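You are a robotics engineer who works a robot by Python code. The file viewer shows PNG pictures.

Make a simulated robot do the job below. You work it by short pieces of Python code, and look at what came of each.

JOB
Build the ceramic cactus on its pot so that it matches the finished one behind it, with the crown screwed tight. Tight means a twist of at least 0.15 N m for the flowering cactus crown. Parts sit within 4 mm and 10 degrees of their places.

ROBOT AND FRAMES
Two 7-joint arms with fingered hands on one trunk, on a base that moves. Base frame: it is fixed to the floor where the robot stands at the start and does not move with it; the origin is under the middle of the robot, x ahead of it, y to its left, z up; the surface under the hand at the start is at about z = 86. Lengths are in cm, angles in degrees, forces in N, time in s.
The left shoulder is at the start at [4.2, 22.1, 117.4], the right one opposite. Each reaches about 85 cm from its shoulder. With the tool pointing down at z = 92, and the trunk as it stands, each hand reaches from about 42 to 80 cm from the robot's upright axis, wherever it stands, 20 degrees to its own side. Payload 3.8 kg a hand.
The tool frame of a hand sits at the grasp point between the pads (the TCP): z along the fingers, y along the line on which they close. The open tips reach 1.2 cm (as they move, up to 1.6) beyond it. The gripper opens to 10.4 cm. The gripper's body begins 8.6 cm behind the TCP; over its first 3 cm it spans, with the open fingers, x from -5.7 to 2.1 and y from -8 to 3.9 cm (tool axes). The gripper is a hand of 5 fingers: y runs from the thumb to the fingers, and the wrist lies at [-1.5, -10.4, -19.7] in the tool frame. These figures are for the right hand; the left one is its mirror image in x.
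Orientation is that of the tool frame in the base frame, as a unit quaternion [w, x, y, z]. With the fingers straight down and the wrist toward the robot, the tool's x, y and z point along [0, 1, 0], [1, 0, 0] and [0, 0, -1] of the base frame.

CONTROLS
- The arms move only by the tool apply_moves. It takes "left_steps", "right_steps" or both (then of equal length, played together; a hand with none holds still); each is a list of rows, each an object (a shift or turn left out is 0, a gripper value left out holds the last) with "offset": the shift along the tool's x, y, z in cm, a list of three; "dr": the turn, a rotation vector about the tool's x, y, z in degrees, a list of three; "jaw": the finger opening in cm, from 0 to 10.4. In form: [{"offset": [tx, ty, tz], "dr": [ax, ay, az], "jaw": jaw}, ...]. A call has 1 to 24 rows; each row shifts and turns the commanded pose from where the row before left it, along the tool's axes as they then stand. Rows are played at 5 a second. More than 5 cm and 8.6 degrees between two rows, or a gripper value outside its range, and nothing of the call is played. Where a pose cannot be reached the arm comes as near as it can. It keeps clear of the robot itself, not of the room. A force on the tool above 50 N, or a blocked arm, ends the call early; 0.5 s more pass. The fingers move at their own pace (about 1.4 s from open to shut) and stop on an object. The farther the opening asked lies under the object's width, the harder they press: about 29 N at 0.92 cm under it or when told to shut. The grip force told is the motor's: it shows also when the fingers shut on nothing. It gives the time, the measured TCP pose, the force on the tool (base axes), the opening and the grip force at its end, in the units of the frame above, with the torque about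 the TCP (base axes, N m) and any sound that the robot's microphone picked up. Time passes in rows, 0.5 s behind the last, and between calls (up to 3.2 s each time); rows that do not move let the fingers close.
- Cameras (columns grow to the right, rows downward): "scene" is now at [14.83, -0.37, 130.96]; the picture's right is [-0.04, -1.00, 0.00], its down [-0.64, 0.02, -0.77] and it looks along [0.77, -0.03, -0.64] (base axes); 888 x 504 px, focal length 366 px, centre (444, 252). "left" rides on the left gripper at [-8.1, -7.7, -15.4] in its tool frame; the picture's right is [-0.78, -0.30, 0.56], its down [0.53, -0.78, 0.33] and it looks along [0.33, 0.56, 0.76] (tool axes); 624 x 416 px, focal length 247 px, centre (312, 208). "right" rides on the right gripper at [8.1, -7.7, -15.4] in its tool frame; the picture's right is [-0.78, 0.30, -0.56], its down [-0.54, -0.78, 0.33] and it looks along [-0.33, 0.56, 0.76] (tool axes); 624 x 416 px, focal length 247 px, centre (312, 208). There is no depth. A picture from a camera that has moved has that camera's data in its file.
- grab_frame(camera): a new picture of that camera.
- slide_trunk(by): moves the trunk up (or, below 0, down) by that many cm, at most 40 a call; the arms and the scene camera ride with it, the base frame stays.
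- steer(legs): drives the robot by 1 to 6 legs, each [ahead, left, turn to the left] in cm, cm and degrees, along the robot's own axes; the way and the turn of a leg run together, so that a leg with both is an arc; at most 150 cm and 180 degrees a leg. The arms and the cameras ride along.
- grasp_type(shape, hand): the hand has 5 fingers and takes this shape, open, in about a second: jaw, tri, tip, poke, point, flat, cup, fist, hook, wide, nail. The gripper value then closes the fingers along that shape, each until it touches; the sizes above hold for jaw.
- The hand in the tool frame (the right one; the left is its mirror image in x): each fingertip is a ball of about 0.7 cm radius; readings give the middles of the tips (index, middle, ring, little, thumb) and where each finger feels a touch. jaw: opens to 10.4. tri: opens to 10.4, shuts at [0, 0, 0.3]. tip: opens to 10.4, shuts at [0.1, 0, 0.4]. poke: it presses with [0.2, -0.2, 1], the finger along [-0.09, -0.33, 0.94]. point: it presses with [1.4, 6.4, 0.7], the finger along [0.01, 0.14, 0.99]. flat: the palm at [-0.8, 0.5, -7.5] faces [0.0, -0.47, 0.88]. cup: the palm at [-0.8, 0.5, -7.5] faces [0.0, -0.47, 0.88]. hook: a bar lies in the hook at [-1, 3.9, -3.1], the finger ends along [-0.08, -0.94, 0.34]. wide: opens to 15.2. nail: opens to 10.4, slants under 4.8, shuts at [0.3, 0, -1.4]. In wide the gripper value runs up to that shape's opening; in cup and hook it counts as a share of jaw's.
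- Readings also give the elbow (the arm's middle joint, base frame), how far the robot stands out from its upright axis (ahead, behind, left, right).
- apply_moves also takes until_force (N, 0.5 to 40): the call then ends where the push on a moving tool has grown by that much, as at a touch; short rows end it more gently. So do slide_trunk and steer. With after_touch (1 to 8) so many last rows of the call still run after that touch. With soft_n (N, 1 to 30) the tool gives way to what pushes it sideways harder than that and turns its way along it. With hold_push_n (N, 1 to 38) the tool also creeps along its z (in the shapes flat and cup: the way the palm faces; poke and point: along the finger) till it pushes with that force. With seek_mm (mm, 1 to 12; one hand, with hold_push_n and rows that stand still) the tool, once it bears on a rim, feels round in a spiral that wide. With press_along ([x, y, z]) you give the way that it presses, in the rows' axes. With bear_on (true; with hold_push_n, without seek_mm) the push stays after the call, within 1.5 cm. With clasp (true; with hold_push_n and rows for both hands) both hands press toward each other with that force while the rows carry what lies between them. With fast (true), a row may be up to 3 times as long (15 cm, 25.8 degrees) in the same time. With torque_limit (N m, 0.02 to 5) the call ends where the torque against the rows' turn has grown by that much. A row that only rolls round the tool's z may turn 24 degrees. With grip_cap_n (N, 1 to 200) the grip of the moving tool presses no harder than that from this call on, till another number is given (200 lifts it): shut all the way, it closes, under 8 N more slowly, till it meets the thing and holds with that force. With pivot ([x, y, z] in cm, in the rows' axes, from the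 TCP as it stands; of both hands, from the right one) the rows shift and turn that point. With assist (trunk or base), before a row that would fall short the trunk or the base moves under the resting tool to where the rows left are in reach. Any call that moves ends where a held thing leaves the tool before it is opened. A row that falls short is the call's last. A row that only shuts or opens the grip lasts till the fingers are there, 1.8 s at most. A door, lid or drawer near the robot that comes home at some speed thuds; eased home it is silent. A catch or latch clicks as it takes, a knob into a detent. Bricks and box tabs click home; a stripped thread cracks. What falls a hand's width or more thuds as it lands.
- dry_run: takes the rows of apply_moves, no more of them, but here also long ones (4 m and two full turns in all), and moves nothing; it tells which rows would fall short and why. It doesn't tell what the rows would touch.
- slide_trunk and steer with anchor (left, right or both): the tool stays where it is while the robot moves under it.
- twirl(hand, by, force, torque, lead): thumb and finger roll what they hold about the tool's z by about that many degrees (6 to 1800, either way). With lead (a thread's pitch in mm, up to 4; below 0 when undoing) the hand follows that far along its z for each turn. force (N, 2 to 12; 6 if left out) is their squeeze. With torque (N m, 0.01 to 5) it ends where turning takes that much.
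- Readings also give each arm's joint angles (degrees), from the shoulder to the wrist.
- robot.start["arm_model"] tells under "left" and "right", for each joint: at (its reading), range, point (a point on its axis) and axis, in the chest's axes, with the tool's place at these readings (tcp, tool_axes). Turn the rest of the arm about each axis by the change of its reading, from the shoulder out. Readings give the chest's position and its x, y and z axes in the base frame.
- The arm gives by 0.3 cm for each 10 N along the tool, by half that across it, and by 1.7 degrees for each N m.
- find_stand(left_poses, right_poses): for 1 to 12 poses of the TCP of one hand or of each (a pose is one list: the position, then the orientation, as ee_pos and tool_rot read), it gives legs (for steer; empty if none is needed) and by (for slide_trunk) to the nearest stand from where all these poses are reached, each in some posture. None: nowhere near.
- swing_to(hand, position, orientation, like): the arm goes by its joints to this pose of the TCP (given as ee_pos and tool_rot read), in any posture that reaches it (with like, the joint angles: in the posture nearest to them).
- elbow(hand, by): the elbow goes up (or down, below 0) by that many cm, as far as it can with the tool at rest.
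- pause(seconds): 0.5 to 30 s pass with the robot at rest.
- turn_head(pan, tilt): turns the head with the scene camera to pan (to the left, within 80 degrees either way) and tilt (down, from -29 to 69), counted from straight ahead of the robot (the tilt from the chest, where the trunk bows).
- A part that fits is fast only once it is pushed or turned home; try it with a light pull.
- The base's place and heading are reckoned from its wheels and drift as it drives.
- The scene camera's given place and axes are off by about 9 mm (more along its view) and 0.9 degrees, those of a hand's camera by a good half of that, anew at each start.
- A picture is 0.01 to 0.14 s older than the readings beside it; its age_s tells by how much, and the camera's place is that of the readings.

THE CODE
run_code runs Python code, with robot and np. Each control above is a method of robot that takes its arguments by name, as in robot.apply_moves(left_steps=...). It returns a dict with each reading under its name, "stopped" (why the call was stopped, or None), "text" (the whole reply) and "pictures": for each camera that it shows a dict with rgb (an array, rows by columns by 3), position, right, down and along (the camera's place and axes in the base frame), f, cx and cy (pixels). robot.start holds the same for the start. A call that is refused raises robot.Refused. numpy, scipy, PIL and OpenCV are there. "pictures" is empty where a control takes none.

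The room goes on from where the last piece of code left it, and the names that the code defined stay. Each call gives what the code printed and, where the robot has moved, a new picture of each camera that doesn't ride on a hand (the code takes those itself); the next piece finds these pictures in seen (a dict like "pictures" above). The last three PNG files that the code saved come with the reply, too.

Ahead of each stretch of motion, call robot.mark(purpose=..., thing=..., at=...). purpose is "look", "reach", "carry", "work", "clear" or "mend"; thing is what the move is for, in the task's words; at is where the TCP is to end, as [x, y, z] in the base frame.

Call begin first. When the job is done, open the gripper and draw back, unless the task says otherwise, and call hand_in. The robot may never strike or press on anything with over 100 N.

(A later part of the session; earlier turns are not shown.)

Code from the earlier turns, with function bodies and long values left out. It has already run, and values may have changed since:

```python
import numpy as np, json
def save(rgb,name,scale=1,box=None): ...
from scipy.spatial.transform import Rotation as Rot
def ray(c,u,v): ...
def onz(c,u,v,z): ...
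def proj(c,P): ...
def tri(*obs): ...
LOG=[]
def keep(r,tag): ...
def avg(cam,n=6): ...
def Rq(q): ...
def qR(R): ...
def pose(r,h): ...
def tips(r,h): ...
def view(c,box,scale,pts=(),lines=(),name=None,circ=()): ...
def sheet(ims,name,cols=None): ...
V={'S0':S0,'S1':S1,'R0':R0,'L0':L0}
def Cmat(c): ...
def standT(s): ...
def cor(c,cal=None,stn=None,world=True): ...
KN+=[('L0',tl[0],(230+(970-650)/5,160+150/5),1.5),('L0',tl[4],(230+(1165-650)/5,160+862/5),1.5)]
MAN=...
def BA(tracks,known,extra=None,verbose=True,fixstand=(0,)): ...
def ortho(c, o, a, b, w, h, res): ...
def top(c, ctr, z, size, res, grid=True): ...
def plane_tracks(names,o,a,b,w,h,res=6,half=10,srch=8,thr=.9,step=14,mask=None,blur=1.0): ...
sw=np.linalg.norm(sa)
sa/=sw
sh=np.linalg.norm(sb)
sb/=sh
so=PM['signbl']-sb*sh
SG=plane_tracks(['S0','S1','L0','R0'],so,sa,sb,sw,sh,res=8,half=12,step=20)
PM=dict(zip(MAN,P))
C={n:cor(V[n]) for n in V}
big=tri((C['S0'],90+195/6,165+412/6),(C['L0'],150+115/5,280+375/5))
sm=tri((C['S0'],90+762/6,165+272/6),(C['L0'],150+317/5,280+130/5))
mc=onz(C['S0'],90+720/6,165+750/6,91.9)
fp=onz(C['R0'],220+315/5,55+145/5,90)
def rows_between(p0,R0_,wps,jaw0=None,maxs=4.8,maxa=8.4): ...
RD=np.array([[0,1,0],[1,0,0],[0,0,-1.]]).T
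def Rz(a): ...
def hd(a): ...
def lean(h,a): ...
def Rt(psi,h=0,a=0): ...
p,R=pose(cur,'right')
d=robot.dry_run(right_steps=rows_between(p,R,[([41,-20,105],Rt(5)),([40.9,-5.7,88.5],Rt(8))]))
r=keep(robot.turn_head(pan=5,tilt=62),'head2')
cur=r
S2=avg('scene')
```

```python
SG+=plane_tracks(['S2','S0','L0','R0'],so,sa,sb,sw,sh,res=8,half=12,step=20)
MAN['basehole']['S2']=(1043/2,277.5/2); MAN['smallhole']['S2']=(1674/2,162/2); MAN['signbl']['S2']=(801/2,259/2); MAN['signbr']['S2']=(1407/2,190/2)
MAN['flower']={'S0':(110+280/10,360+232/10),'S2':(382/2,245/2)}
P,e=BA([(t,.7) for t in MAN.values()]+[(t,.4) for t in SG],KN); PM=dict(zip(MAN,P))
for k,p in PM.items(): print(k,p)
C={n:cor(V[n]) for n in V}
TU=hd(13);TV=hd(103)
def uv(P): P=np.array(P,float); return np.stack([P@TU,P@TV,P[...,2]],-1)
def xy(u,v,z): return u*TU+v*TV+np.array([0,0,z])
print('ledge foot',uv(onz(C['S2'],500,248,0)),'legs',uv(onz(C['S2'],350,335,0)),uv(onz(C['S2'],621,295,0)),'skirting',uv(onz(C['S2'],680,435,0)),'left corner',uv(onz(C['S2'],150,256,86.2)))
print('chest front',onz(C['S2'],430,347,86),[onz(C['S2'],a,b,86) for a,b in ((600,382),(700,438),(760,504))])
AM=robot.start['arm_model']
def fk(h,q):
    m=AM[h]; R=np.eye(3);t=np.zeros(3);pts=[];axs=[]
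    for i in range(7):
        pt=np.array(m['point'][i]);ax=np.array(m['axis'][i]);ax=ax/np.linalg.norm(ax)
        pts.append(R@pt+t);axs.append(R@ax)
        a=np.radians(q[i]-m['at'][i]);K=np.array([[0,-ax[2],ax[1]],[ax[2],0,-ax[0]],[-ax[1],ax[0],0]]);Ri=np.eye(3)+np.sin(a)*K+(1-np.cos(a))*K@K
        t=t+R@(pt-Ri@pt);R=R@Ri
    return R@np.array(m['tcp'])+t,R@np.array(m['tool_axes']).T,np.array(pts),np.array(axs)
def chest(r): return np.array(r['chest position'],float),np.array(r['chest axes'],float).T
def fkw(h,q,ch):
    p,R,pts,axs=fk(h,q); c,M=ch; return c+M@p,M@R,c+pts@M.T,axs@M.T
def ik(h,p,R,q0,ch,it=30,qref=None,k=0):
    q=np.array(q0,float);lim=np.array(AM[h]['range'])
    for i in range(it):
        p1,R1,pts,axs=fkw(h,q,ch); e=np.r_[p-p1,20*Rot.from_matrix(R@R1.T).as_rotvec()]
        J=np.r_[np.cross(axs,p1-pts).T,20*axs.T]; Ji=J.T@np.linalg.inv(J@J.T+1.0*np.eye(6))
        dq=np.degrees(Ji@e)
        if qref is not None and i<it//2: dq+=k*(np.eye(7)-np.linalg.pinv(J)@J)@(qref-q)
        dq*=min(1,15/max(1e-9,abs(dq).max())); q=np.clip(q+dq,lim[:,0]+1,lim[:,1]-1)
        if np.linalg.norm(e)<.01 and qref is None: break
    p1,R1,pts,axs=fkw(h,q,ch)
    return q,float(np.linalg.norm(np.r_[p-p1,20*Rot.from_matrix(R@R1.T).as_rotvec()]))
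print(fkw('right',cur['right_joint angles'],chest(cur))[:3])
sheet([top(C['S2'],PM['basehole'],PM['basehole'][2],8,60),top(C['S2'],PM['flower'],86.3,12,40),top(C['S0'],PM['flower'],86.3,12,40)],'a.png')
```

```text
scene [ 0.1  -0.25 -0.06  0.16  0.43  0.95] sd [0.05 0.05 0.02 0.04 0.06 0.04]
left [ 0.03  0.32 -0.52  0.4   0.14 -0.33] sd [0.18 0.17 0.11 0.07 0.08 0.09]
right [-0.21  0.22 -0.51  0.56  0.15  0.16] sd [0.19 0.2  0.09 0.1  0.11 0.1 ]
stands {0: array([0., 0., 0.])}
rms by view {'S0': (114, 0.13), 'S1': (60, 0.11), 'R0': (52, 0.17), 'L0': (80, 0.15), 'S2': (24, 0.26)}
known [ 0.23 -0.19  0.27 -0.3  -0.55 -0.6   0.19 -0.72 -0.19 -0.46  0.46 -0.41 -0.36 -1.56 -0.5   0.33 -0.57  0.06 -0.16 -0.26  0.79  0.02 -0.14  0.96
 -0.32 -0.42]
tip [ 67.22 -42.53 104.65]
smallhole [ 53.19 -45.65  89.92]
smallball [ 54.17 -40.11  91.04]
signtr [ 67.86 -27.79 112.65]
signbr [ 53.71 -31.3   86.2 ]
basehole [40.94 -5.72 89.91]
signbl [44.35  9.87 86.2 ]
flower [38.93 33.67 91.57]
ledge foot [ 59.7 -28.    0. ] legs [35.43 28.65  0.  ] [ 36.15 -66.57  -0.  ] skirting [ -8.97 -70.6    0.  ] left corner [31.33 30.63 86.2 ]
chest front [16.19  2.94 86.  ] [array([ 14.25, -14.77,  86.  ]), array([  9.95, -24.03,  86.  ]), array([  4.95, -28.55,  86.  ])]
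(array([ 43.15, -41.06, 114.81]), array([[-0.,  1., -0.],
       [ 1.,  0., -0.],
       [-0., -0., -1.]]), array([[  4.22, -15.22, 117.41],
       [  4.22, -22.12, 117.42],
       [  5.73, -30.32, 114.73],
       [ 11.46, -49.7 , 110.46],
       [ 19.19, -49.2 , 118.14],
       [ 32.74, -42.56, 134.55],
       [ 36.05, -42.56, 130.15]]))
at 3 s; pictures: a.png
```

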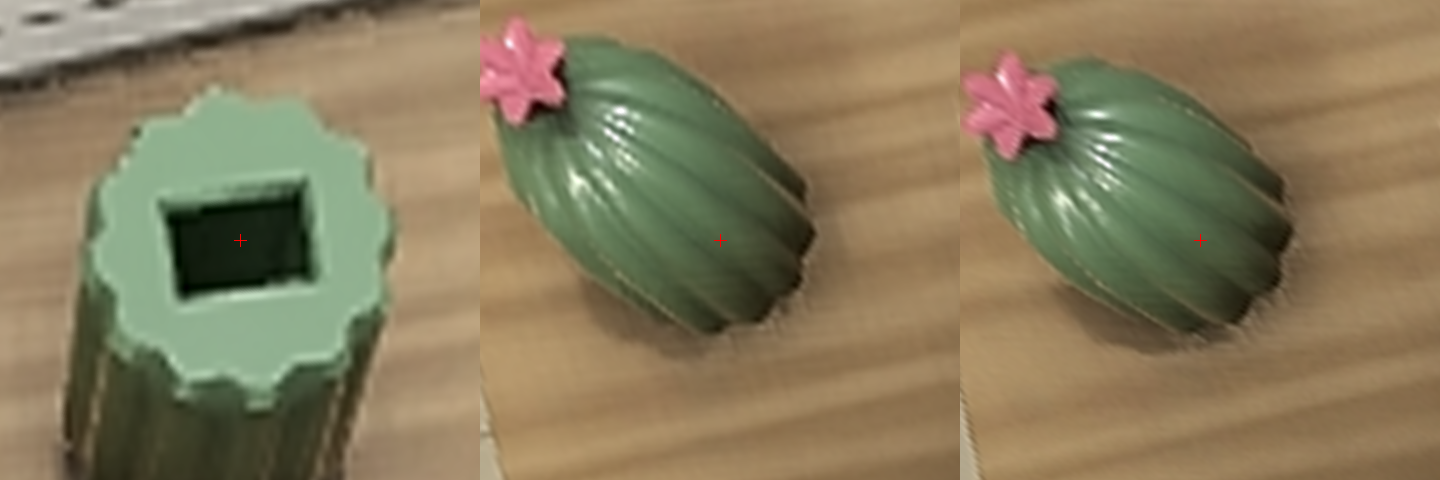

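```python
fb=onz(C['R0'],287.9,89.4,93.5); fc=onz(C['R0'],284.3,84.6,89.9); print(fb,fc,np.degrees(np.arctan2(*(fb-fc)[[1,0]])),np.linalg.norm((fb-fc)[:2]),uv(fc))
print('tap',tri((C['S0'],504/2,634/2),(C['S2'],578/2,104/2)))
print('incense',onz(C['S0'],640/2,500/2,86.2),tri((C['S0'],571/2,229/2),(C['L0'],428/2,308/2)))
def seg(a,b,n,r0,r1=None):
    r1=r0 if r1 is None else r1
    return [np.r_[np.array(a,float)+(np.array(b,float)-np.array(a,float))*t,r0+(r1-r0)*t] for t in np.linspace(0,1,n)]
def hand_sph(w,h='right'):
    y=w/2+.7;S=[]
    for x,z,xk in ((.6,.35,1.2),(-1.1,.4,-.9),(-2.8,0,-2.9),(-4.3,-1.7,-4.8)):
        m=[(x+xk)/2,max(y*.6+2.2,3.2),-4]
        S+=seg([x,y,z],m,4,.75,1.0)+seg(m,[xk,2.8,-8.3],3,1.0,1.1)
        S+=seg([xk,2.3,-8.6],[-1.5+(xk+1.8)*.5,-5,-13.5],4,1.3,2.0)
    m=[0,-max(y*.7+1.8,3),-4.2]
    S+=seg([0,-y,.25],m,4,.8,1.1)+seg(m,[0,-5,-9],3,1.3,2.2)
    S+=seg([-1.5,-6.5,-14.5],[-1.5,-10.4,-19.7],3,3.6,4.5)
    S+=[np.r_[8.4,-8.2,-16.2,2.8]]+seg([7,-8.5,-16.5],[1,-8.5,-17],3,1.2)
    S=np.array(S)
    if h=='left': S[:,0]*=-1
    return S
def arm_sph(pts):
    return np.array(seg(pts[1],pts[3],6,6,4.5)+[np.r_[pts[3],7.]]+seg(pts[3],pts[5],9,3.8,3.6))
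def dcyl(Q,c,r,z0,z1):
    a=np.linalg.norm(Q[:,:2]-np.array(c)[:2],axis=1)-r; b=np.maximum(z0-Q[:,2],Q[:,2]-z1)
    return np.hypot(np.maximum(a,0),np.maximum(b,0))+np.minimum(np.maximum(a,b),0)
def dbox(Q,lo,hi):
    d=np.maximum(np.array(lo)-Q,Q-np.array(hi)); return np.linalg.norm(np.maximum(d,0),axis=1)+np.minimum(d.max(1),0)
POT=np.array([67.3,-42.6,91.9])
def clear(S,skip=()):
    Q=uv(S[:,:3]);r=S[:,3];o={}
    o['rwall']=Q[:,1]+69.5; o['bwall']=86.8-Q[:,0]
    o['rail']=dbox(Q,[-60,-70,111.4],[29.8,-63,113.4])
    a=np.array([14.5,0,26.5]);La=np.linalg.norm(a);a/=La;n=np.array([a[2],0,-a[0]]);D=Q-np.array([45.3,0,86.2])
    o['sign']=dbox(np.c_[D@a,Q[:,1],D@n],[0,-42.6,0],[La,-.3,1])
    o['table']=dbox(Q,[31.4,-69,82.5],[87,31,86.2])
    o['spindle']=dcyl(S,POT,1.1,86,104.8);o['pot']=dcyl(S,POT,5.4,86,92.2)
    o['small']=np.minimum(dcyl(S,[53.2,-45.6],2.7,86,90),dcyl(S,[54.2,-40.1],1.1,86,92.2))
    o['tap']=np.minimum(dcyl(S,[39.8,19.5],4.8,86,102),dbox(Q,[38,0,86],[48,19,92]))
    o['model']=np.minimum(dcyl(S,[53.9,32.1],3,86,109.5),dcyl(S,[53.9,32.1],7.4,86,105.5))
    return {k:round(float((v-r).min()),1) for k,v in o.items() if k not in skip}
def hs(p,R,w,h='right'):
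    S=hand_sph(w,h); return np.c_[p+S[:,:3]@R.T,S[:,3]]
CH0=chest(cur)
def chest_at(u,v,hrel,dz=0):
    R=Rz(13+hrel); return R@(CH0[0]*[1,1,1])+xy(u,v,dz),R@CH0[1]
def low(d,n=3): return sorted(d.items(),key=lambda k:k[1])[:n]
FAR=np.array([90.6,-32.4,88.5]);FA=193
for psi in (60,70,80,90,100):
  for lh,la in ((0,0),(psi+90,15),(psi+90,25),(193,20)):
    R=Rt(psi,lh,la); S=hs(FAR,R,7); 
    farm=min(dcyl(S,FAR+6.1*hd(FA),1.2,86,94.7)-S[:,3])
    Rp=Rz(116-FA)@R
    print(psi,lh,la,'wrist',uv(FAR+R@[-1.5,-10.4,-19.7]),low(clear(S)),'arm',round(farm,1),'| place',low(clear(hs(POT+[0,0,6.1],Rp,7)),2))
```

```text
[ 85.76 -33.67  93.5 ] [ 91.15 -32.37  89.9 ] -166.4577961835913 5.546367645160547 [ 81.53 -52.04  89.9 ]
tap (array([ 40.34,  18.2 , 100.92]), [0.02, 0.02])
incense [69.03 20.96 86.2 ] (array([ 84.  ,  25.26, 105.1 ]), [1.6, 1.6])
60 0 0 wrist [ 74.99 -60.58 108.2 ] [('bwall', -1.7), ('table', 1.1), ('rwall', 4.4)] arm 1.6 | place [('spindle', 1.0), ('sign', 4.3)]
60 150 15 wrist [ 71.23 -57.07 107.92] [('bwall', -0.9), ('table', 1.1), ('rwall', 7.9)] arm -0.1 | place [('sign', 0.8), ('spindle', 1.0)]
60 150 25 wrist [ 68.8  -54.81 106.99] [('bwall', -0.2), ('table', 1.0), ('pot', 7.3)] arm -1.1 | place [('sign', -1.3), ('spindle', 1.3)]
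60 193 20 wrist [ 68.62 -60.58 104.96] [('bwall', -0.0), ('table', 0.3), ('rwall', 4.4)] arm 0.5 | place [('spindle', 0.2), ('sign', 2.4)]
70 0 0 wrist [ 76.58 -61.49 108.2 ] [('bwall', -1.6), ('table', 1.1), ('rwall', 3.5)] arm 2.4 | place [('spindle', 1.0), ('pot', 4.6)]
70 160 15 wrist [ 72.26 -58.68 107.92] [('bwall', -0.6), ('table', 1.1), ('rwall', 6.3)] arm 0.8 | place [('spindle', 1.0), ('sign', 3.0)]
70 160 25 wrist [ 69.48 -56.88 106.99] [('bwall', 0.1), ('table', 1.0), ('pot', 6.0)] arm -0.2 | place [('sign', 1.2), ('spindle', 1.3)]
70 193 20 wrist [ 70.11 -61.49 105.5 ] [('bwall', 0.1), ('table', 0.5), ('rwall', 3.5)] arm 1.1 | place [('spindle', 0.5), ('pot', 4.0)]
80 0 0 wrist [ 78.31 -62.11 108.2 ] [('bwall', -1.2), ('table', 1.1), ('rwall', 2.9)] arm 3.2 | place [('spindle', 1.0), ('pot', 4.6)]
80 170 15 wrist [ 73.57 -60.1  107.92] [('bwall', -0.1), ('table', 1.1), ('rwall', 4.9)] arm 1.7 | place [('spindle', 1.0), ('pot', 4.6)]
80 170 25 wrist [ 70.51 -58.8  106.99] [('bwall', 0.5), ('table', 1.0), ('spindle', 5.0)] arm 0.6 | place [('spindle', 1.3), ('sign', 3.7)]
80 193 20 wrist [ 71.73 -62.11 106.09] [('bwall', 0.4), ('table', 0.7), ('rwall', 2.9)] arm 1.7 | place [('spindle', 0.8), ('pot', 4.2)]
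90 0 0 wrist [ 80.11 -62.42 108.2 ] [('bwall', -0.7), ('table', 1.1), ('rwall', 2.6)] arm 4.0 | place [('spindle', 1.0), ('pot', 4.6)]
90 180 15 wrist [ 75.09 -61.26 107.92] [('bwall', 0.5), ('table', 1.1), ('rwall', 3.7)] arm 2.3 | place [('spindle', 1.0), ('pot', 4.6)]
90 180 25 wrist [ 71.86 -60.52 106.99] [('bwall', 1.0), ('table', 1.0), ('rwall', 4.5)] arm 1.2 | place [('spindle', 1.3), ('pot', 4.5)]
90 193 20 wrist [ 73.43 -62.42 106.71] [('bwall', 0.8), ('table', 0.9), ('rwall', 2.6)] arm 1.6 | place [('spindle', 1.0), ('pot', 4.4)]
100 0 0 wrist [ 81.94 -62.41 108.2 ] [('bwall', -0.4), ('table', 1.1), ('rwall', 2.6)] arm 3.7 | place [('spindle', 1.0), ('pot', 4.6)]
100 190 15 wrist [ 76.8  -62.14 107.92] [('bwall', 1.1), ('table', 1.1), ('rwall', 2.9)] arm 1.8 | place [('spindle', 1.0), ('pot', 4.6)]
100 190 25 wrist [ 73.49 -61.97 106.99] [('table', 1.0), ('bwall', 1.7), ('rwall', 3.0)] arm 0.8 | place [('spindle', 1.3), ('pot', 4.5)]
100 193 20 wrist [ 75.15 -62.41 107.34] [('table', 1.1), ('bwall', 1.4), ('rwall', 2.6)] arm 1.2 | place [('spindle', 1.2), ('pot', 4.6)]
at 3 s; pictures: none, as the robot has not moved
```

```python
robot.mark(purpose='reach',thing='bottom cactus segment',at=[40.9,-5.7,88.6])
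r=keep(robot.grasp_type(shape='tri',hand='right'),'tri'); cur=r
print(r['right_fingertips'],r['right_width'])
def track(h,poses,q,ch,w=7,skip=(),show=True):
    out=[]
    for p,R in poses:
        q,err=ik(h,np.array(p,float),R,q,ch); _,_,pts,_=fkw(h,q,ch)
        if show: print(np.array(p),'q',q.round(0),'err',round(err,1),'elb',uv(pts[3]).round(0),low(clear(hs(np.array(p,float),R,w,h),skip),2),low(clear(arm_sph(pts),skip),2))
        out.append(q)
    return out
def interp(p0,R0_,wps,n=3):
    out=[];p=np.array(p0,float);R=R0_
    for w in wps:
        rv=Rot.from_matrix(R.T@w[1]).as_rotvec()
        for i in range(1,n+1): out.append((p+(np.array(w[0])-p)*i/n,R@Rot.from_rotvec(rv*i/n).as_matrix()))
        p=np.array(w[0],float);R=w[1]
    return out
B=PM['basehole']
for psi,la in ((-20,20),(-20,25),(-40,25)):
    print('---',psi,la)
    Rp=Rt(psi,psi-90,la); Rs=Rz(16.5)@Rp
    track('right',interp(*pose(cur,'right'),[([40,-8,98],Rp),([B[0],B[1],88.6],Rp),([42,-9,100],Rp),([55,-36,111],Rs),(POT+[0,0,17],Rs),(POT+[0,0,2.4],Rs)],1),cur['right_joint angles'],CH0)
```

```text
[[0.78, 5.8, 0.26], [-0.91, 5.93, 0.33], [-2.44, -0.69, -5.18], [-3.66, -0.86, -5.7], [-0.03, -5.88, 0.17]] 10.2
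--- -20 20
[40. -8. 98.] q [  41.   39.  -42.  143.   25. -106.   88.] err 0.3 elb [ 10. -42.  99.] [('sign', 8.6), ('table', 10.1)] [('rail', 17.1), ('table', 17.8)]
[40.94 -5.72 88.6 ] q [ 33.  40. -53. 135.  11. -92.  91.] err 0.0 elb [  7. -42.  97.] [('table', 0.7), ('sign', 2.8)] [('table', 17.1), ('rail', 19.0)]
[ 42.  -9. 100.] q [  44.   39.  -39.  140.   30. -106.   85.] err 0.0 elb [ 11. -43. 100.] [('sign', 8.0), ('table', 12.1)] [('rail', 16.3), ('table', 17.4)]
[ 55. -36. 111.] q [ 55.  59. -13.  94.  72. -88.  25.] err 0.0 elb [  7. -50. 109.] [('spindle', 8.8), ('sign', 8.9)] [('rail', 6.6), ('rwall', 13.0)]
[ 67.3 -42.6 108.9] q [ 84.  40. -26.  42.  61. -81.  -2.] err 0.0 elb [ 18. -45. 115.] [('rwall', 3.5), ('spindle', 3.9)] [('rwall', 4.4), ('rail', 8.6)]
[ 67.3 -42.6  94.3] q [ 65.  41. -23.  46.  65. -68.  -6.] err 0.0 elb [ 16. -45. 108.] [('spindle', 0.1), ('pot', 0.4)] [('rwall', 4.4), ('rail', 4.8)]
--- -20 25
[40. -8. 98.] q [  34.   40.  -37.  143.   24. -100.   87.] err 1.8 elb [  8. -42.  98.] [('sign', 8.6), ('table', 9.9)] [('rail', 17.7), ('table', 19.3)]
[40.94 -5.72 88.6 ] q [ 26.  40. -48. 137.   9. -86.  90.] err 0.0 elb [  5. -41.  96.] [('table', 0.5), ('sign', 2.8)] [('table', 17.0), ('rail', 19.7)]
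[ 42.  -9. 100.] q [  38.   40.  -34.  142.   29. -101.   85.] err 0.0 elb [  9. -43.  99.] [('sign', 8.0), ('table', 11.9)] [('rail', 17.0), ('table', 18.6)]
[ 55. -36. 111.] q [ 53.  58.  -9.  93.  75. -87.  25.] err 0.0 elb [  7. -49. 109.] [('spindle', 8.7), ('sign', 8.9)] [('rail', 6.9), ('rwall', 12.1)]
[ 67.3 -42.6 108.9] q [ 85.  40. -24.  38.  64. -81.  -3.] err 0.0 elb [ 18. -45. 115.] [('rwall', 2.0), ('spindle', 3.8)] [('rwall', 2.9), ('rail', 7.9)]
[ 67.3 -42.6  94.3] q [ 67.  40. -21.  41.  69. -68.  -9.] err 0.0 elb [ 16. -45. 108.] [('pot', 0.2), ('spindle', 1.0)] [('rwall', 2.9), ('rail', 4.0)]
--- -40 25
[40. -8. 98.] q [  48.   37.  -54.  143.   18. -114.  112.] err 1.3 elb [ 13. -42. 100.] [('sign', 9.3), ('table', 9.9)] [('table', 16.0), ('rail', 17.1)]
[40.94 -5.72 88.6 ] q [  42.   37.  -66.  134.    5. -104.  117.] err 0.0 elb [ 11. -41.  98.] [('table', 0.5), ('sign', 3.5)] [('table', 16.7), ('rail', 18.8)]
[ 42.  -9. 100.] q [  54.   40.  -53.  141.   25. -114.  112.] err 0.3 elb [ 14. -43. 103.] [('sign', 8.8), ('table', 11.9)] [('rail', 14.7), ('table', 17.0)]
[ 55. -36. 111.] q [ 54.  70. -20. 104.  70. -79.  53.] err 0.0 elb [  3. -51. 112.] [('spindle', 9.3), ('sign', 10.0)] [('rail', 4.9), ('rwall', 11.4)]
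[ 67.3 -42.6 108.9] q [ 75.  48. -30.  61.  60. -75.  29.] err 0.0 elb [ 14. -47. 112.] [('rwall', 3.8), ('spindle', 3.8)] [('rwall', 7.7), ('rail', 8.1)]
[ 67.3 -42.6  94.3] q [ 57.  49. -29.  63.  61. -59.  27.] err 0.0 elb [ 11. -47. 106.] [('pot', 0.2), ('spindle', 1.0)] [('rail', 5.2), ('rwall', 7.7)]
at 4 s; pictures: scene
```

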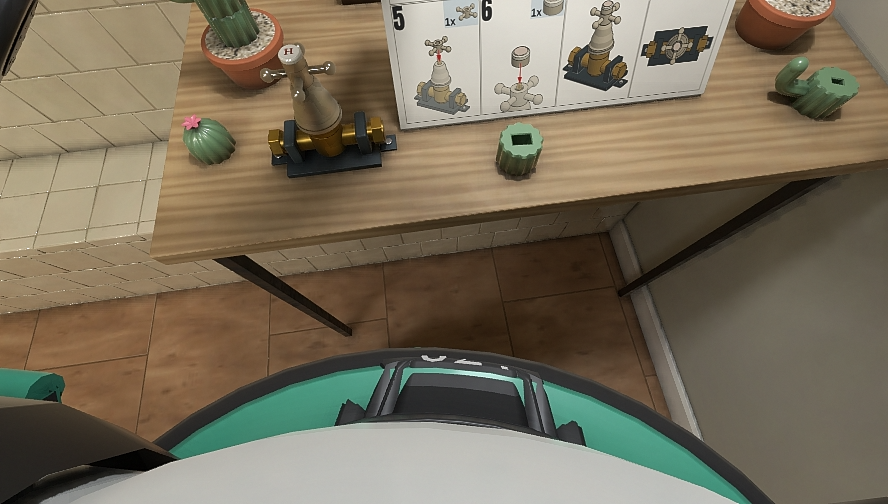

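```python
def hand_sph(w,h='right',shape=None):
    shape=shape or SHAPE[h]
    y=w/2+.7;S=[]
    for k,(x,z,xk) in enumerate(((.75,.35,1.2),(-.95,.4,-.9),(-2.8,0,-2.9),(-4.3,-1.7,-4.8))):
        if shape=='tri' and k>=2:
            t=[[-2.44,-.69,-5.18],[-3.66,-.86,-5.7]][k-2]; m=[xk+.2,2.0,-3.6-(k-2)*.9]
            S+=seg(t,m,3,.75,.95)+seg(m,[xk,3.4,-5.5],2,.95)+seg([xk,3.4,-5.5],[xk,2.8,-8.3],2,1.0,1.1)
        else:
            m=[(x+xk)/2,max(y*.6+2.2,3.2),-4]
            S+=seg([x,y,z],m,4,.75,1.0)+seg(m,[xk,2.8,-8.3],3,1.0,1.1)
        S+=seg([xk,2.3,-8.6],[-1.5+(xk+1.8)*.5,-5,-13.5],4,1.3,2.0)
    m=[0,-max(y*.7+1.8,3),-4.2]
    S+=seg([0,-y,.25],m,4,.8,1.1)+seg(m,[0,-5,-9],3,1.3,2.2)
    S+=seg([-1.5,-6.5,-14.5],[-1.5,-10.4,-19.7],3,3.6,4.5)
    S+=[np.r_[8.4,-8.2,-16.2,2.8]]+seg([7,-8.5,-16.5],[1,-8.5,-17],3,1.2)
    S=np.array(S)
    if h=='left': S[:,0]*=-1
    return S
SHAPE={'right':'tri','left':'jaw'}
from scipy.interpolate import CubicSpline, PchipInterpolator
from scipy.spatial.transform import RotationSpline, Slerp
def smooth(p0,R0_,wps,n=None,step=3.6,ang=7.0):
    # flowing path through the waypoints, eased at both ends; returns list of poses
    Ps=np.array([p0]+[w[0] for w in wps],float); Rs=Rot.from_matrix([R0_]+[w[1] for w in wps])
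    dl=np.maximum(np.linalg.norm(np.diff(Ps,axis=0),axis=1)/step,np.degrees((Rs[:-1].inv()*Rs[1:]).magnitude())/ang)+1e-3
    s=np.r_[0,np.cumsum(dl)]; n=n or int(np.ceil(s[-1]))+2
    wgt=np.ones(n); 
    if n>=5: wgt[0]=wgt[-1]=.4; wgt[1]=wgt[-2]=.8
    elif n>=3: wgt[0]=wgt[-1]=.7
    t=np.cumsum(wgt)/wgt.sum()*s[-1]; t[-1]=s[-1]
    Pn=PchipInterpolator(s,Ps)(t); Rn=Slerp(s,Rs)(np.clip(t,0,s[-1])).as_matrix()
    return list(zip(Pn,Rn))
def to_rows(p0,R0_,poses,jaw=None):
    rows=[];p=np.array(p0,float);R=R0_
    for i,(p1,R1) in enumerate(poses):
        row={'offset':[float(a) for a in R.T@(p1-p)],'dr':[float(a) for a in np.degrees(Rot.from_matrix(R.T@R1).as_rotvec())]}
        if jaw is not None: row['jaw']=float(jaw[0]+(jaw[1]-jaw[0])*(i+1)/len(poses))
        rows.append(row);p=p1;R=R1
    return rows
def brief(r,h='right'):
    print('stopped:',r['stopped'],'| t',r['t']); 
    print({k[len(h)+1:]:v for k,v in r.items() if k.startswith(h)})
    print({k:v for k,v in r.items() if not k.startswith(('left','right')) and k not in('text','pictures','stopped','t')})
R1p=Rt(-21.5,-111.5,23)
G1=np.array([B[0],B[1],88.7])-0.1*hd(68.5)
pre=G1+np.array([-.6,-.3,5.5])
pr=smooth(*pose(cur,'right'),[([42,-20,104],Rt(-13,-105,14)),([40.4,-7.5,97],R1p),(pre,R1p)])
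pl=smooth(*pose(cur,'left'),[([47,16,114.5],Rt(0)),([43,41,116],Rt(0))],n=len(pr))
rr=to_rows(*pose(cur,'right'),pr,(10.2,7.4)); rl=to_rows(*pose(cur,'left'),pl)
print(len(rr),max(np.linalg.norm(a['offset']) for a in rr+rl))
track('right',pr[::2],cur['right_joint angles'],CH0,8); track('left',pl[::2],cur['left_joint angles'],CH0,10.4)
print(robot.dry_run(right_steps=rr,left_steps=rl)['text'])
R1s=Rz(16.5)@R1p
print(robot.dry_run(right_steps=to_rows(*pose(cur,'right'),[pr[5],pr[-1],(G1,R1p),(G1+[0,0,4],R1p),(np.array([44,-16,100.]),R1p),(np.array([55,-36,109.]),R1s),(POT+[0,0,17],R1s),(POT+[0,0,2.5],R1s)]))['text'])
```

```text
14 3.548623043793972
[ 43.21 -39.85 114.3 ] q [  36.   69.   13.  115.   73. -103.   21.] err 0.0 elb [  0. -51. 110.] [('rail', 10.7), ('rwall', 14.3)] [('rail', 5.2), ('rwall', 11.6)]
[ 43.01 -34.49 111.61] q [  33.   65.   11.  124.   69. -102.   33.] err 0.0 elb [  1. -50. 108.] [('rail', 14.4), ('sign', 17.0)] [('rail', 6.2), ('rwall', 12.2)]
[ 42.66 -28.58 108.56] q [  32.   61.    5.  132.   64. -100.   46.] err 0.0 elb [  2. -50. 106.] [('sign', 14.7), ('small', 18.6)] [('rail', 7.4), ('rwall', 13.0)]
[ 42.22 -22.71 105.46] q [  34.   58.   -6.  139.   57. -100.   60.] err 0.0 elb [  3. -49. 105.] [('sign', 12.5), ('table', 18.0)] [('rail', 8.9), ('rwall', 13.9)]
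[ 41.64 -16.68 102.42] q [  37.   52.  -20.  143.   45. -101.   73.] err 0.0 elb [  6. -47. 102.] [('sign', 10.5), ('table', 14.9)] [('rail', 11.5), ('rwall', 15.7)]
[ 40.75 -10.46  99.44] q [  39.   43.  -35.  143.   31. -103.   84.] err 0.8 elb [  9. -44. 100.] [('sign', 8.7), ('table', 11.8)] [('rail', 15.4), ('rwall', 18.6)]
[40.33 -6.63 95.5 ] q [  36.   39.  -45.  142.   18. -101.   90.] err 0.0 elb [  9. -42.  97.] [('sign', 6.5), ('table', 7.8)] [('table', 18.3), ('rail', 18.4)]
[ 50.97   8.13 111.87] q [  82.   29.  -49.  109.   50. -109.   56.] err 0.0 elb [ 37.  27. 113.] [('sign', 0.5), ('tap', 11.5)] [('tap', 9.7), ('model', 10.7)]
[ 48.41  12.46 113.66] q [  81.   36.  -43.  115.   55. -112.   55.] err 0.0 elb [ 36.  30. 113.] [('sign', 3.1), ('tap', 10.9)] [('tap', 12.8), ('model', 12.9)]
[ 46.57  17.56 114.68] q [  78.   45.  -37.  120.   60. -112.   51.] err 0.0 elb [ 34.  35. 113.] [('sign', 6.3), ('model', 9.3)] [('model', 16.4), ('tap', 16.8)]
[ 45.23  22.92 115.22] q [  73.   54.  -29.  122.   66. -110.   46.] err 0.0 elb [ 32.  39. 113.] [('model', 6.2), ('sign', 11.0)] [('table', 20.6), ('model', 20.9)]
[ 44.11  28.49 115.63] q [  67.   65.  -21.  122.   72. -106.   39.] err 0.0 elb [ 28.  43. 113.] [('model', 5.2), ('tap', 13.3)] [('table', 22.7), ('model', 25.1)]
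[ 43.33  34.3  115.89] q [ 57.  76. -12. 119.  79. -98.  31.] err 0.0 elb [ 23.  46. 115.] [('model', 5.6), ('tap', 16.2)] [('table', 26.6), ('tap', 28.0)]
[ 43.01  39.76 116.  ] q [ 46.  97. -11. 114.  93. -80.  23.] err 0.0 elb [ 16.  49. 122.] [('model', 7.5), ('tap', 20.0)] [('tap', 28.5), ('model', 29.5)]
every row is in reach
left fingertips at the last pose, as now bent (base frame): [[48.6, 40.4, 115.8], [48.7, 42.1, 115.7], [48.8, 43.8, 116.1], [48.5, 45.3, 118.0], [36.9, 41.0, 115.9]]
right fingertips at the last pose, as now bent (base frame): [[46.0, -7.5, 94.1], [45.5, -8.9, 93.4], [38.0, -9.9, 97.9], [37.4, -11.0, 97.9], [34.8, -3.9, 93.9]]
every row is in reach
right fingertips at the last pose, as now bent (base frame): [[73.1, -42.3, 94.4], [73.1, -43.8, 93.6], [66.2, -46.9, 98.2], [65.9, -48.1, 98.2], [61.4, -42.0, 94.2]]
at 4 s; pictures: scene
```

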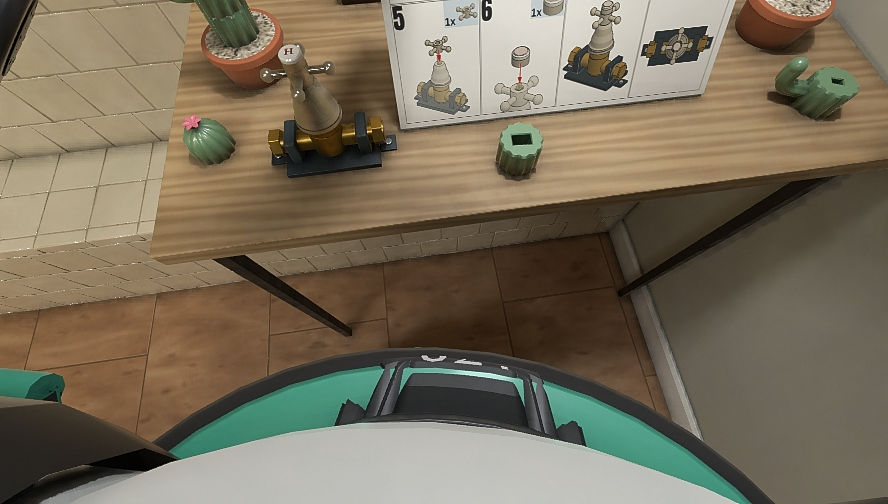

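```python
pre=G1+np.array([0,-.2,5.0])
pr=smooth(*pose(cur,'right'),[([45,-20,103],Rt(-13,-105,14)),([42,-8,96.5],R1p),(pre,R1p)])
pl=smooth(*pose(cur,'left'),[([47,12,114.5],Rt(0)),([43,41,116],Rt(0))],n=len(pr))
rr=to_rows(*pose(cur,'right'),pr,(10.2,7.4)); rl=to_rows(*pose(cur,'left'),pl)
robot.mark(purpose='reach',thing='bottom cactus segment',at=[float(a) for a in G1])
r=keep(robot.apply_moves(right_steps=rr,left_steps=rl),'pre1'); cur=r; brief(r); brief(r,'left')
STAND=0
def snap(name,cam,n=4):
    q=avg(cam,n); q['stand']=STAND; q['r']=cur; V[name]=q; return q
snap('R1','right');snap('L1','left');snap('S3','scene')
save(V['R1']['rgb'],'r.png',2);save(V['L1']['rgb'],'l.png',2)
```

```text
stopped: None | t 7.3
{'ee_pos': [40.74, -6.12, 93.46], 'tool_rot': [-0.108, 0.809, 0.553, 0.165], 'force': [-1.2, -0.3, -0.1], 'torque': [0.02, -0.02, 0.0], 'width': 7.31, 'grasp_force': 0.0, 'shape': 'tri', 'fingertips': [[0.8, 4.39, 0.45], [-0.86, 4.35, 0.38], [-2.44, -0.71, -5.62], [-3.64, -0.89, -6.17], [-0.01, -4.54, 0.24]], 'joint angles': [33.5, 37.4, -46.5, 140.1, 14.1, -98.0, 89.3], 'elbow': [17.26, -38.16, 96.12], "joints allow a turn about the tool's z of": [20.0, -270.0]}
{'trunk travel left (down, up)': [-25.0, 20.6], 'robot x, y, heading': [-0.0, 0.01, -0.2], 'stands out': [50.4, 31.6, 57.6, 44.8], 'chest position': [0.26, -0.01, 117.85], 'chest axes': [[0.9936, 0.0, -0.1128], [0.0, 1.0, 0.0], [0.1128, 0.0, 0.9936]], 'head pan, tilt': [5.1, 62.0]}
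stopped: None | t 7.3
{'ee_pos': [42.88, 41.13, 115.98], 'tool_rot': [0.001, 0.707, 0.707, -0.001], 'force': [-1.0, -0.5, 0.3], 'torque': [0.04, -0.01, -0.04], 'width': 10.37, 'grasp_force': 0.1, 'shape': 'jaw', 'fingertips': [[-0.55, 5.8, 0.26], [1.05, 5.9, 0.38], [2.81, 5.99, -0.01], [4.28, 5.76, -1.93], [0.03, -5.92, 0.22]], 'joint angles': [82.5, 93.1, -44.3, 112.8, 90.3, -84.3, 20.7], 'elbow': [5.33, 51.18, 119.32], "joints allow a turn about the tool's z of": [90.0, -50.0]}
{'trunk travel left (down, up)': [-25.0, 20.6], 'robot x, y, heading': [-0.0, 0.01, -0.2], 'stands out': [50.4, 31.6, 57.6, 44.8], 'chest position': [0.26, -0.01, 117.85], 'chest axes': [[0.9936, 0.0, -0.1128], [0.0, 1.0, 0.0], [0.1128, 0.0, 0.9936]], 'head pan, tilt': [5.1, 62.0]}
at 7 s; pictures: scene, r.png, l.png
```

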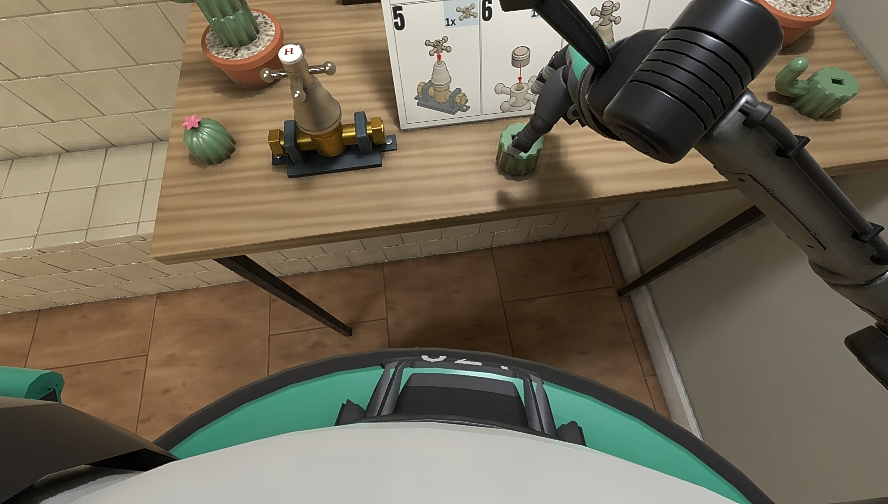

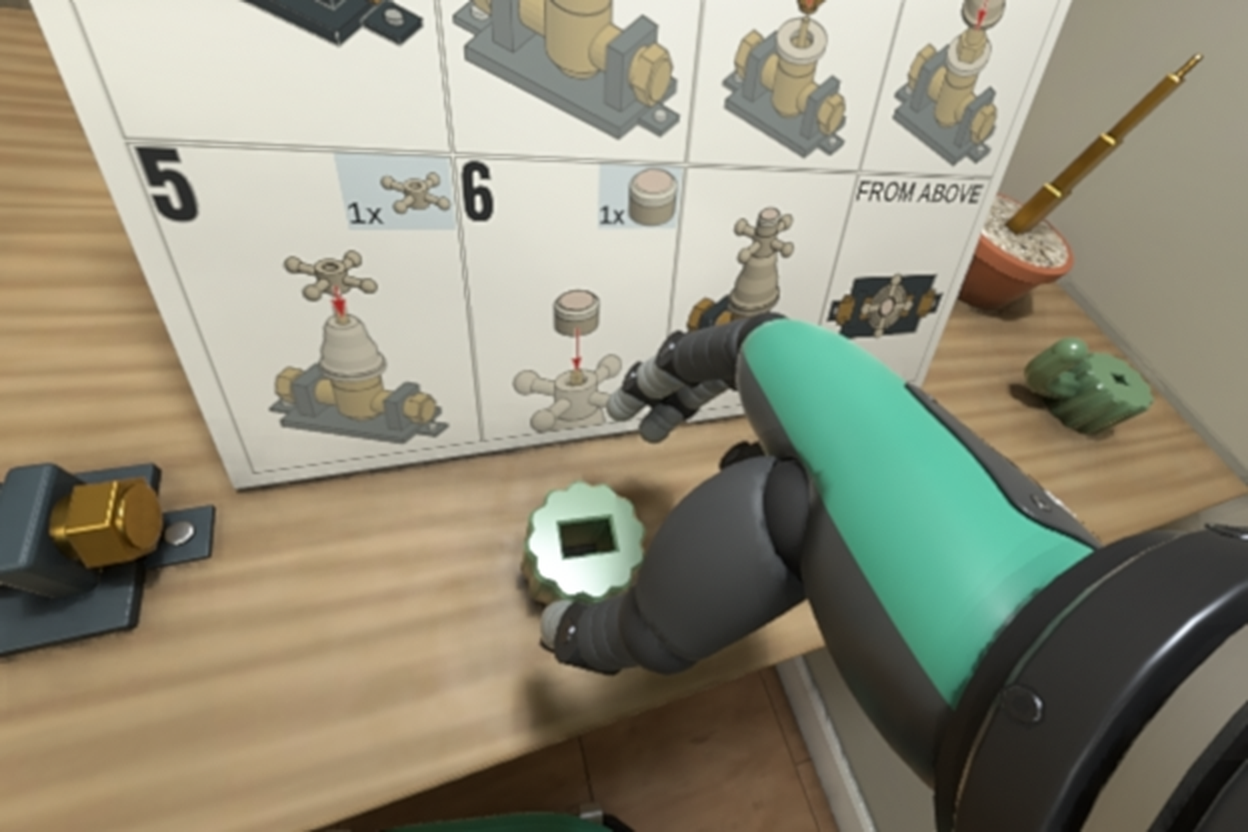

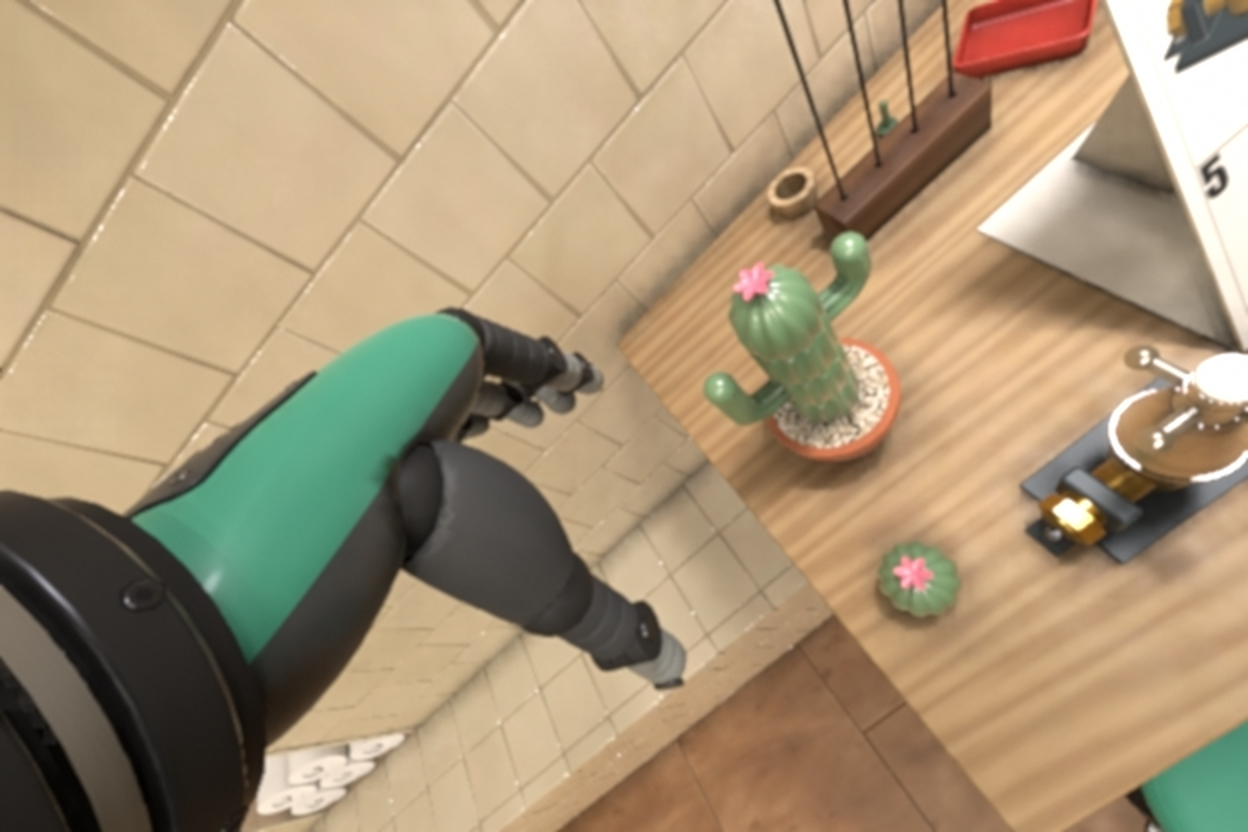

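```python
SG+=plane_tracks(['R1','S0','S2','R0'],so,sa,sb,sw,sh,res=8,half=12,step=20)
MAN['basehole']['R1']=(587/2,537/2); MAN['smallhole']['R1']=(1121/2,379/2); MAN['signbl']['R1']=(237/2,488/2); MAN['tip']['R1']=(1199/2,56/2)
MAN['flower']['L1']=(913/2,573/2)
MAN['mflower']={'S0':(90+362/6,165+125/6),'L1':(754/2,282/2)}
MAN['mbig']={'S0':(90+195/6,165+412/6),'L0':(150+115/5,280+375/5),'L1':(720/2,388/2)}
MAN['msmall']={'S0':(90+762/6,165+272/6),'L0':(150+317/5,280+130/5),'L1':(849/2,249/2)}
def runBA(**k):
    global PM,C,PALL,EALL
    keys=[k_ for k_ in MAN if len(MAN[k_])>1]
    PALL,EALL=BA([(MAN[k_],.8) for k_ in keys]+[(t,.4) for t in SG],KN,**k); PM=dict(zip(keys,PALL)); C={n:cor(V[n]) for n in V}
    for k_,p in PM.items(): print(k_,p,end='; ')
    print()
runBA()
sheet([top(C[n],PM['basehole'],PM['basehole'][2],8,60) for n in ('R1','S2','L0')],'a.png',3)
sheet([view(C['L1'],(415,35,470,85),10),view(C['R1'],(480,15,624,165),6)],'b.png')
```

```text
scene [ 0.1  -0.26 -0.07  0.15  0.5   0.93] sd [0.05 0.04 0.02 0.04 0.05 0.03]
left [-0.14  0.43 -0.49  0.41  0.21 -0.38] sd [0.14 0.12 0.08 0.07 0.09 0.07]
right [-0.54  0.17 -0.7   0.42 -0.08  0.04] sd [0.12 0.07 0.03 0.05 0.07 0.07]
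stands {0: array([0., 0., 0.])}
rms by view {'S0': (152, 0.17), 'S1': (60, 0.11), 'R0': (74, 0.14), 'L0': (82, 0.21), 'S2': (40, 0.22), 'R1': (31, 0.25), 'L1': (4, 0.34)}
known [ 0.28 -0.53  0.32 -0.64 -0.5  -0.93  0.23 -1.12 -0.1  -0.86  0.56 -0.81 -0.26 -2.07  0.69  1.25  0.52  0.91  0.84  0.58  2.37  0.6  -0.49 -0.01
 -0.73 -1.97]
tip [ 67.08 -42.38 104.62]; smallhole [ 52.92 -45.41  90.11]; smallball [ 53.95 -39.93  91.16]; signtr [ 67.54 -27.64 112.7 ]; signbr [ 53.47 -31.16  86.36]; basehole [40.71 -5.69 90.09]; signbl [44.02  9.81 86.43]; flower [39.13 34.04 91.16]; mflower [ 53.66  32.19 108.64]; mbig [ 52.4   37.63 103.06]; msmall [ 54.98  26.7  104.44];
at 7 s; pictures: a.png, b.png
```

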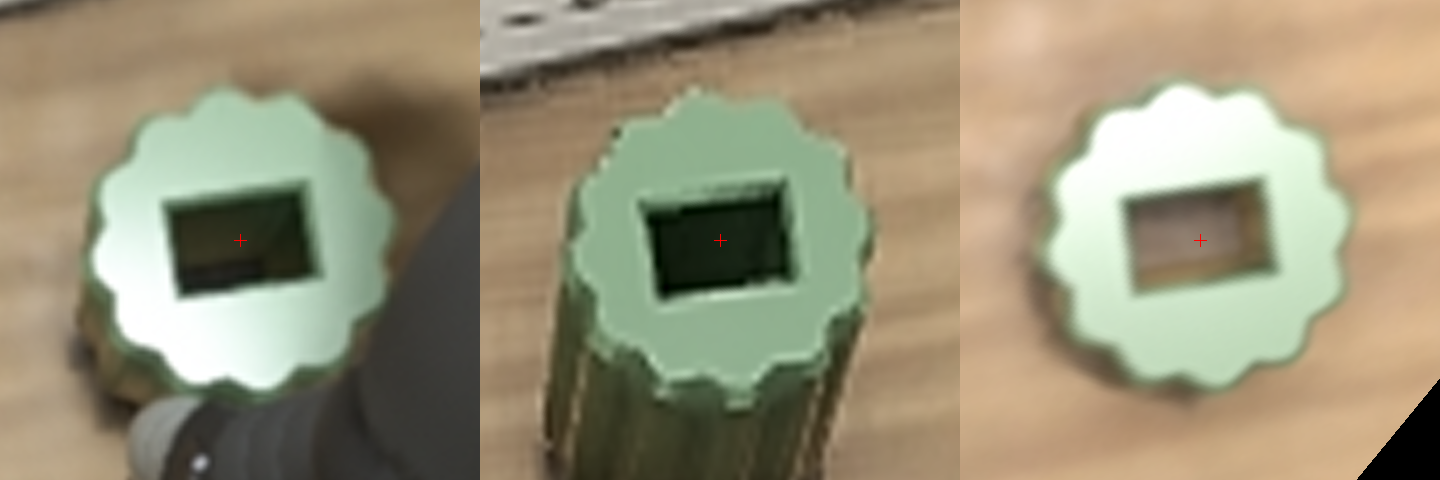

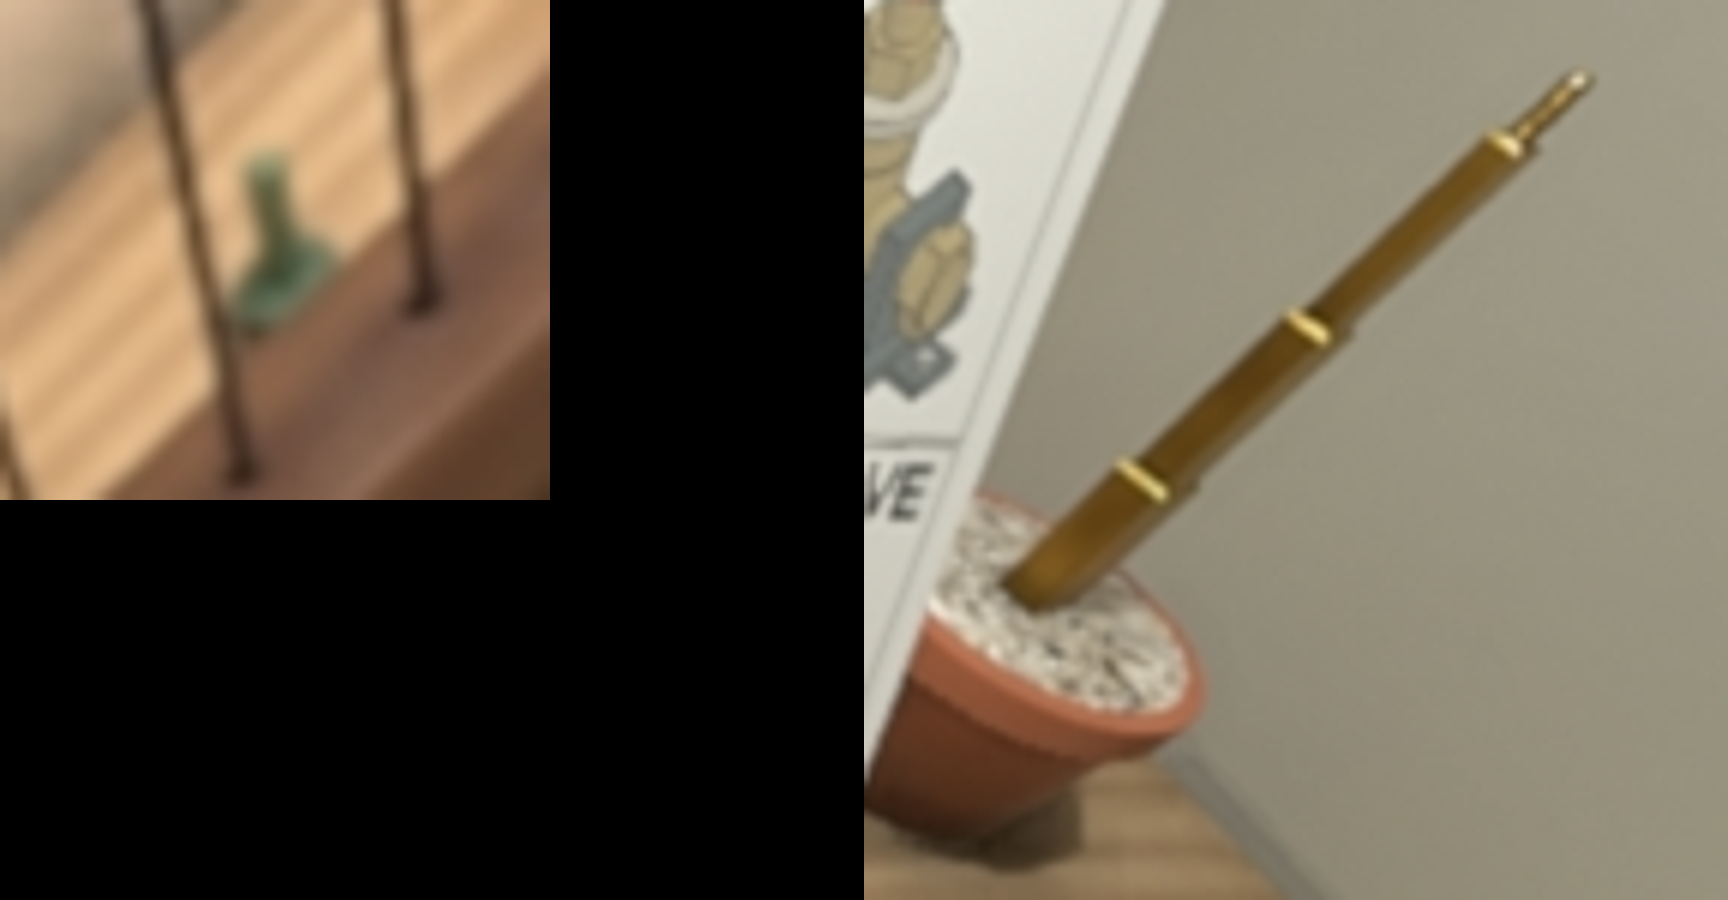

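```python
G1=np.array([40.75,-5.7,88.8])-0.1*hd(68.5)
p,R=pose(cur,'right')
rows=to_rows(p,R,smooth(p,R,[(G1,R1p)],n=4))
r=keep(robot.apply_moves(right_steps=rows),'down1'); cur=r; brief(r)
snap('R2','right'); 
print('target',G1, 'rot err',np.degrees(Rot.from_matrix(pose(cur,'right')[1]@R1p.T).as_rotvec()))
if r['stopped'] is None and np.linalg.norm(pose(cur,'right')[0]-G1)<.35:
    r=keep(robot.apply_moves(right_steps=[{'jaw':0}],grip_cap_n=16),'grip1'); cur=r; brief(r)
    snap('R3','right')
    sheet([view(V['R2'],(220,170,380,350),5),view(V['R3'],(220,170,380,350),5)],'a.png')
```

```text
stopped: None | t 8.4
{'ee_pos': [40.78, -5.76, 88.85], 'tool_rot': [-0.114, 0.81, 0.552, 0.162], 'force': [0.2, -0.4, 0.0], 'torque': [0.01, -0.03, -0.02], 'width': 7.32, 'grasp_force': 0.2, 'shape': 'tri', 'fingertips': [[0.8, 4.39, 0.45], [-0.86, 4.35, 0.38], [-2.44, -0.71, -5.62], [-3.64, -0.89, -6.17], [-0.01, -4.54, 0.24]], 'joint angles': [29.2, 39.4, -50.3, 136.9, 9.3, -90.5, 91.6], 'elbow': [15.51, -39.03, 95.78], "joints allow a turn about the tool's z of": [30.0, -70.0]}
{'trunk travel left (down, up)': [-25.0, 20.6], 'robot x, y, heading': [-0.0, 0.01, -0.2], 'stands out': [50.4, 31.6, 57.7, 45.2], 'chest position': [0.3, -0.0, 117.8], 'chest axes': [[0.9935, 0.0, -0.1135], [0.0, 1.0, -0.0001], [0.1135, 0.0001, 0.9935]], 'head pan, tilt': [5.1, 62.0]}
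target [40.71 -5.79 88.8 ] rot err [-0.02  0.37  0.12]
stopped: None | t 10.1
{'ee_pos': [40.75, -5.74, 88.87], 'tool_rot': [-0.114, 0.81, 0.552, 0.162], 'force': [-0.3, -0.9, 0.6], 'mean force': [0.04, -0.13, 0.22], 'torque': [-0.01, 0.01, 0.03], 'width': 4.69, 'grasp_force': 15.9, 'shape': 'tri', 'fingertips': [[0.92, 2.71, 0.42], [-0.93, 2.9, 0.38], [-2.44, -0.71, -5.62], [-3.64, -0.89, -6.17], [0.02, -3.43, 0.32]], 'touch': [[0.67, 2.21, 0.29], [-0.82, 2.38, 0.36], None, None, [-0.15, -2.74, 0.17]], 'joint angles': [29.2, 39.4, -50.3, 136.9, 9.4, -90.6, 91.5], 'elbow': [15.51, -39.03, 95.78], "joints allow a turn about the tool's z of": [30.0, -70.0]}
{'trunk travel left (down, up)': [-25.0, 20.6], 'robot x, y, heading': [-0.0, 0.01, -0.2], 'stands out': [50.4, 31.6, 57.7, 45.2], 'chest position': [0.28, -0.0, 117.8], 'chest axes': [[0.9936, 0.0, -0.1134], [0.0, 1.0, -0.0001], [0.1134, 0.0001, 0.9936]], 'head pan, tilt': [5.1, 62.0]}
at 10 s; pictures: scene, a.png
```

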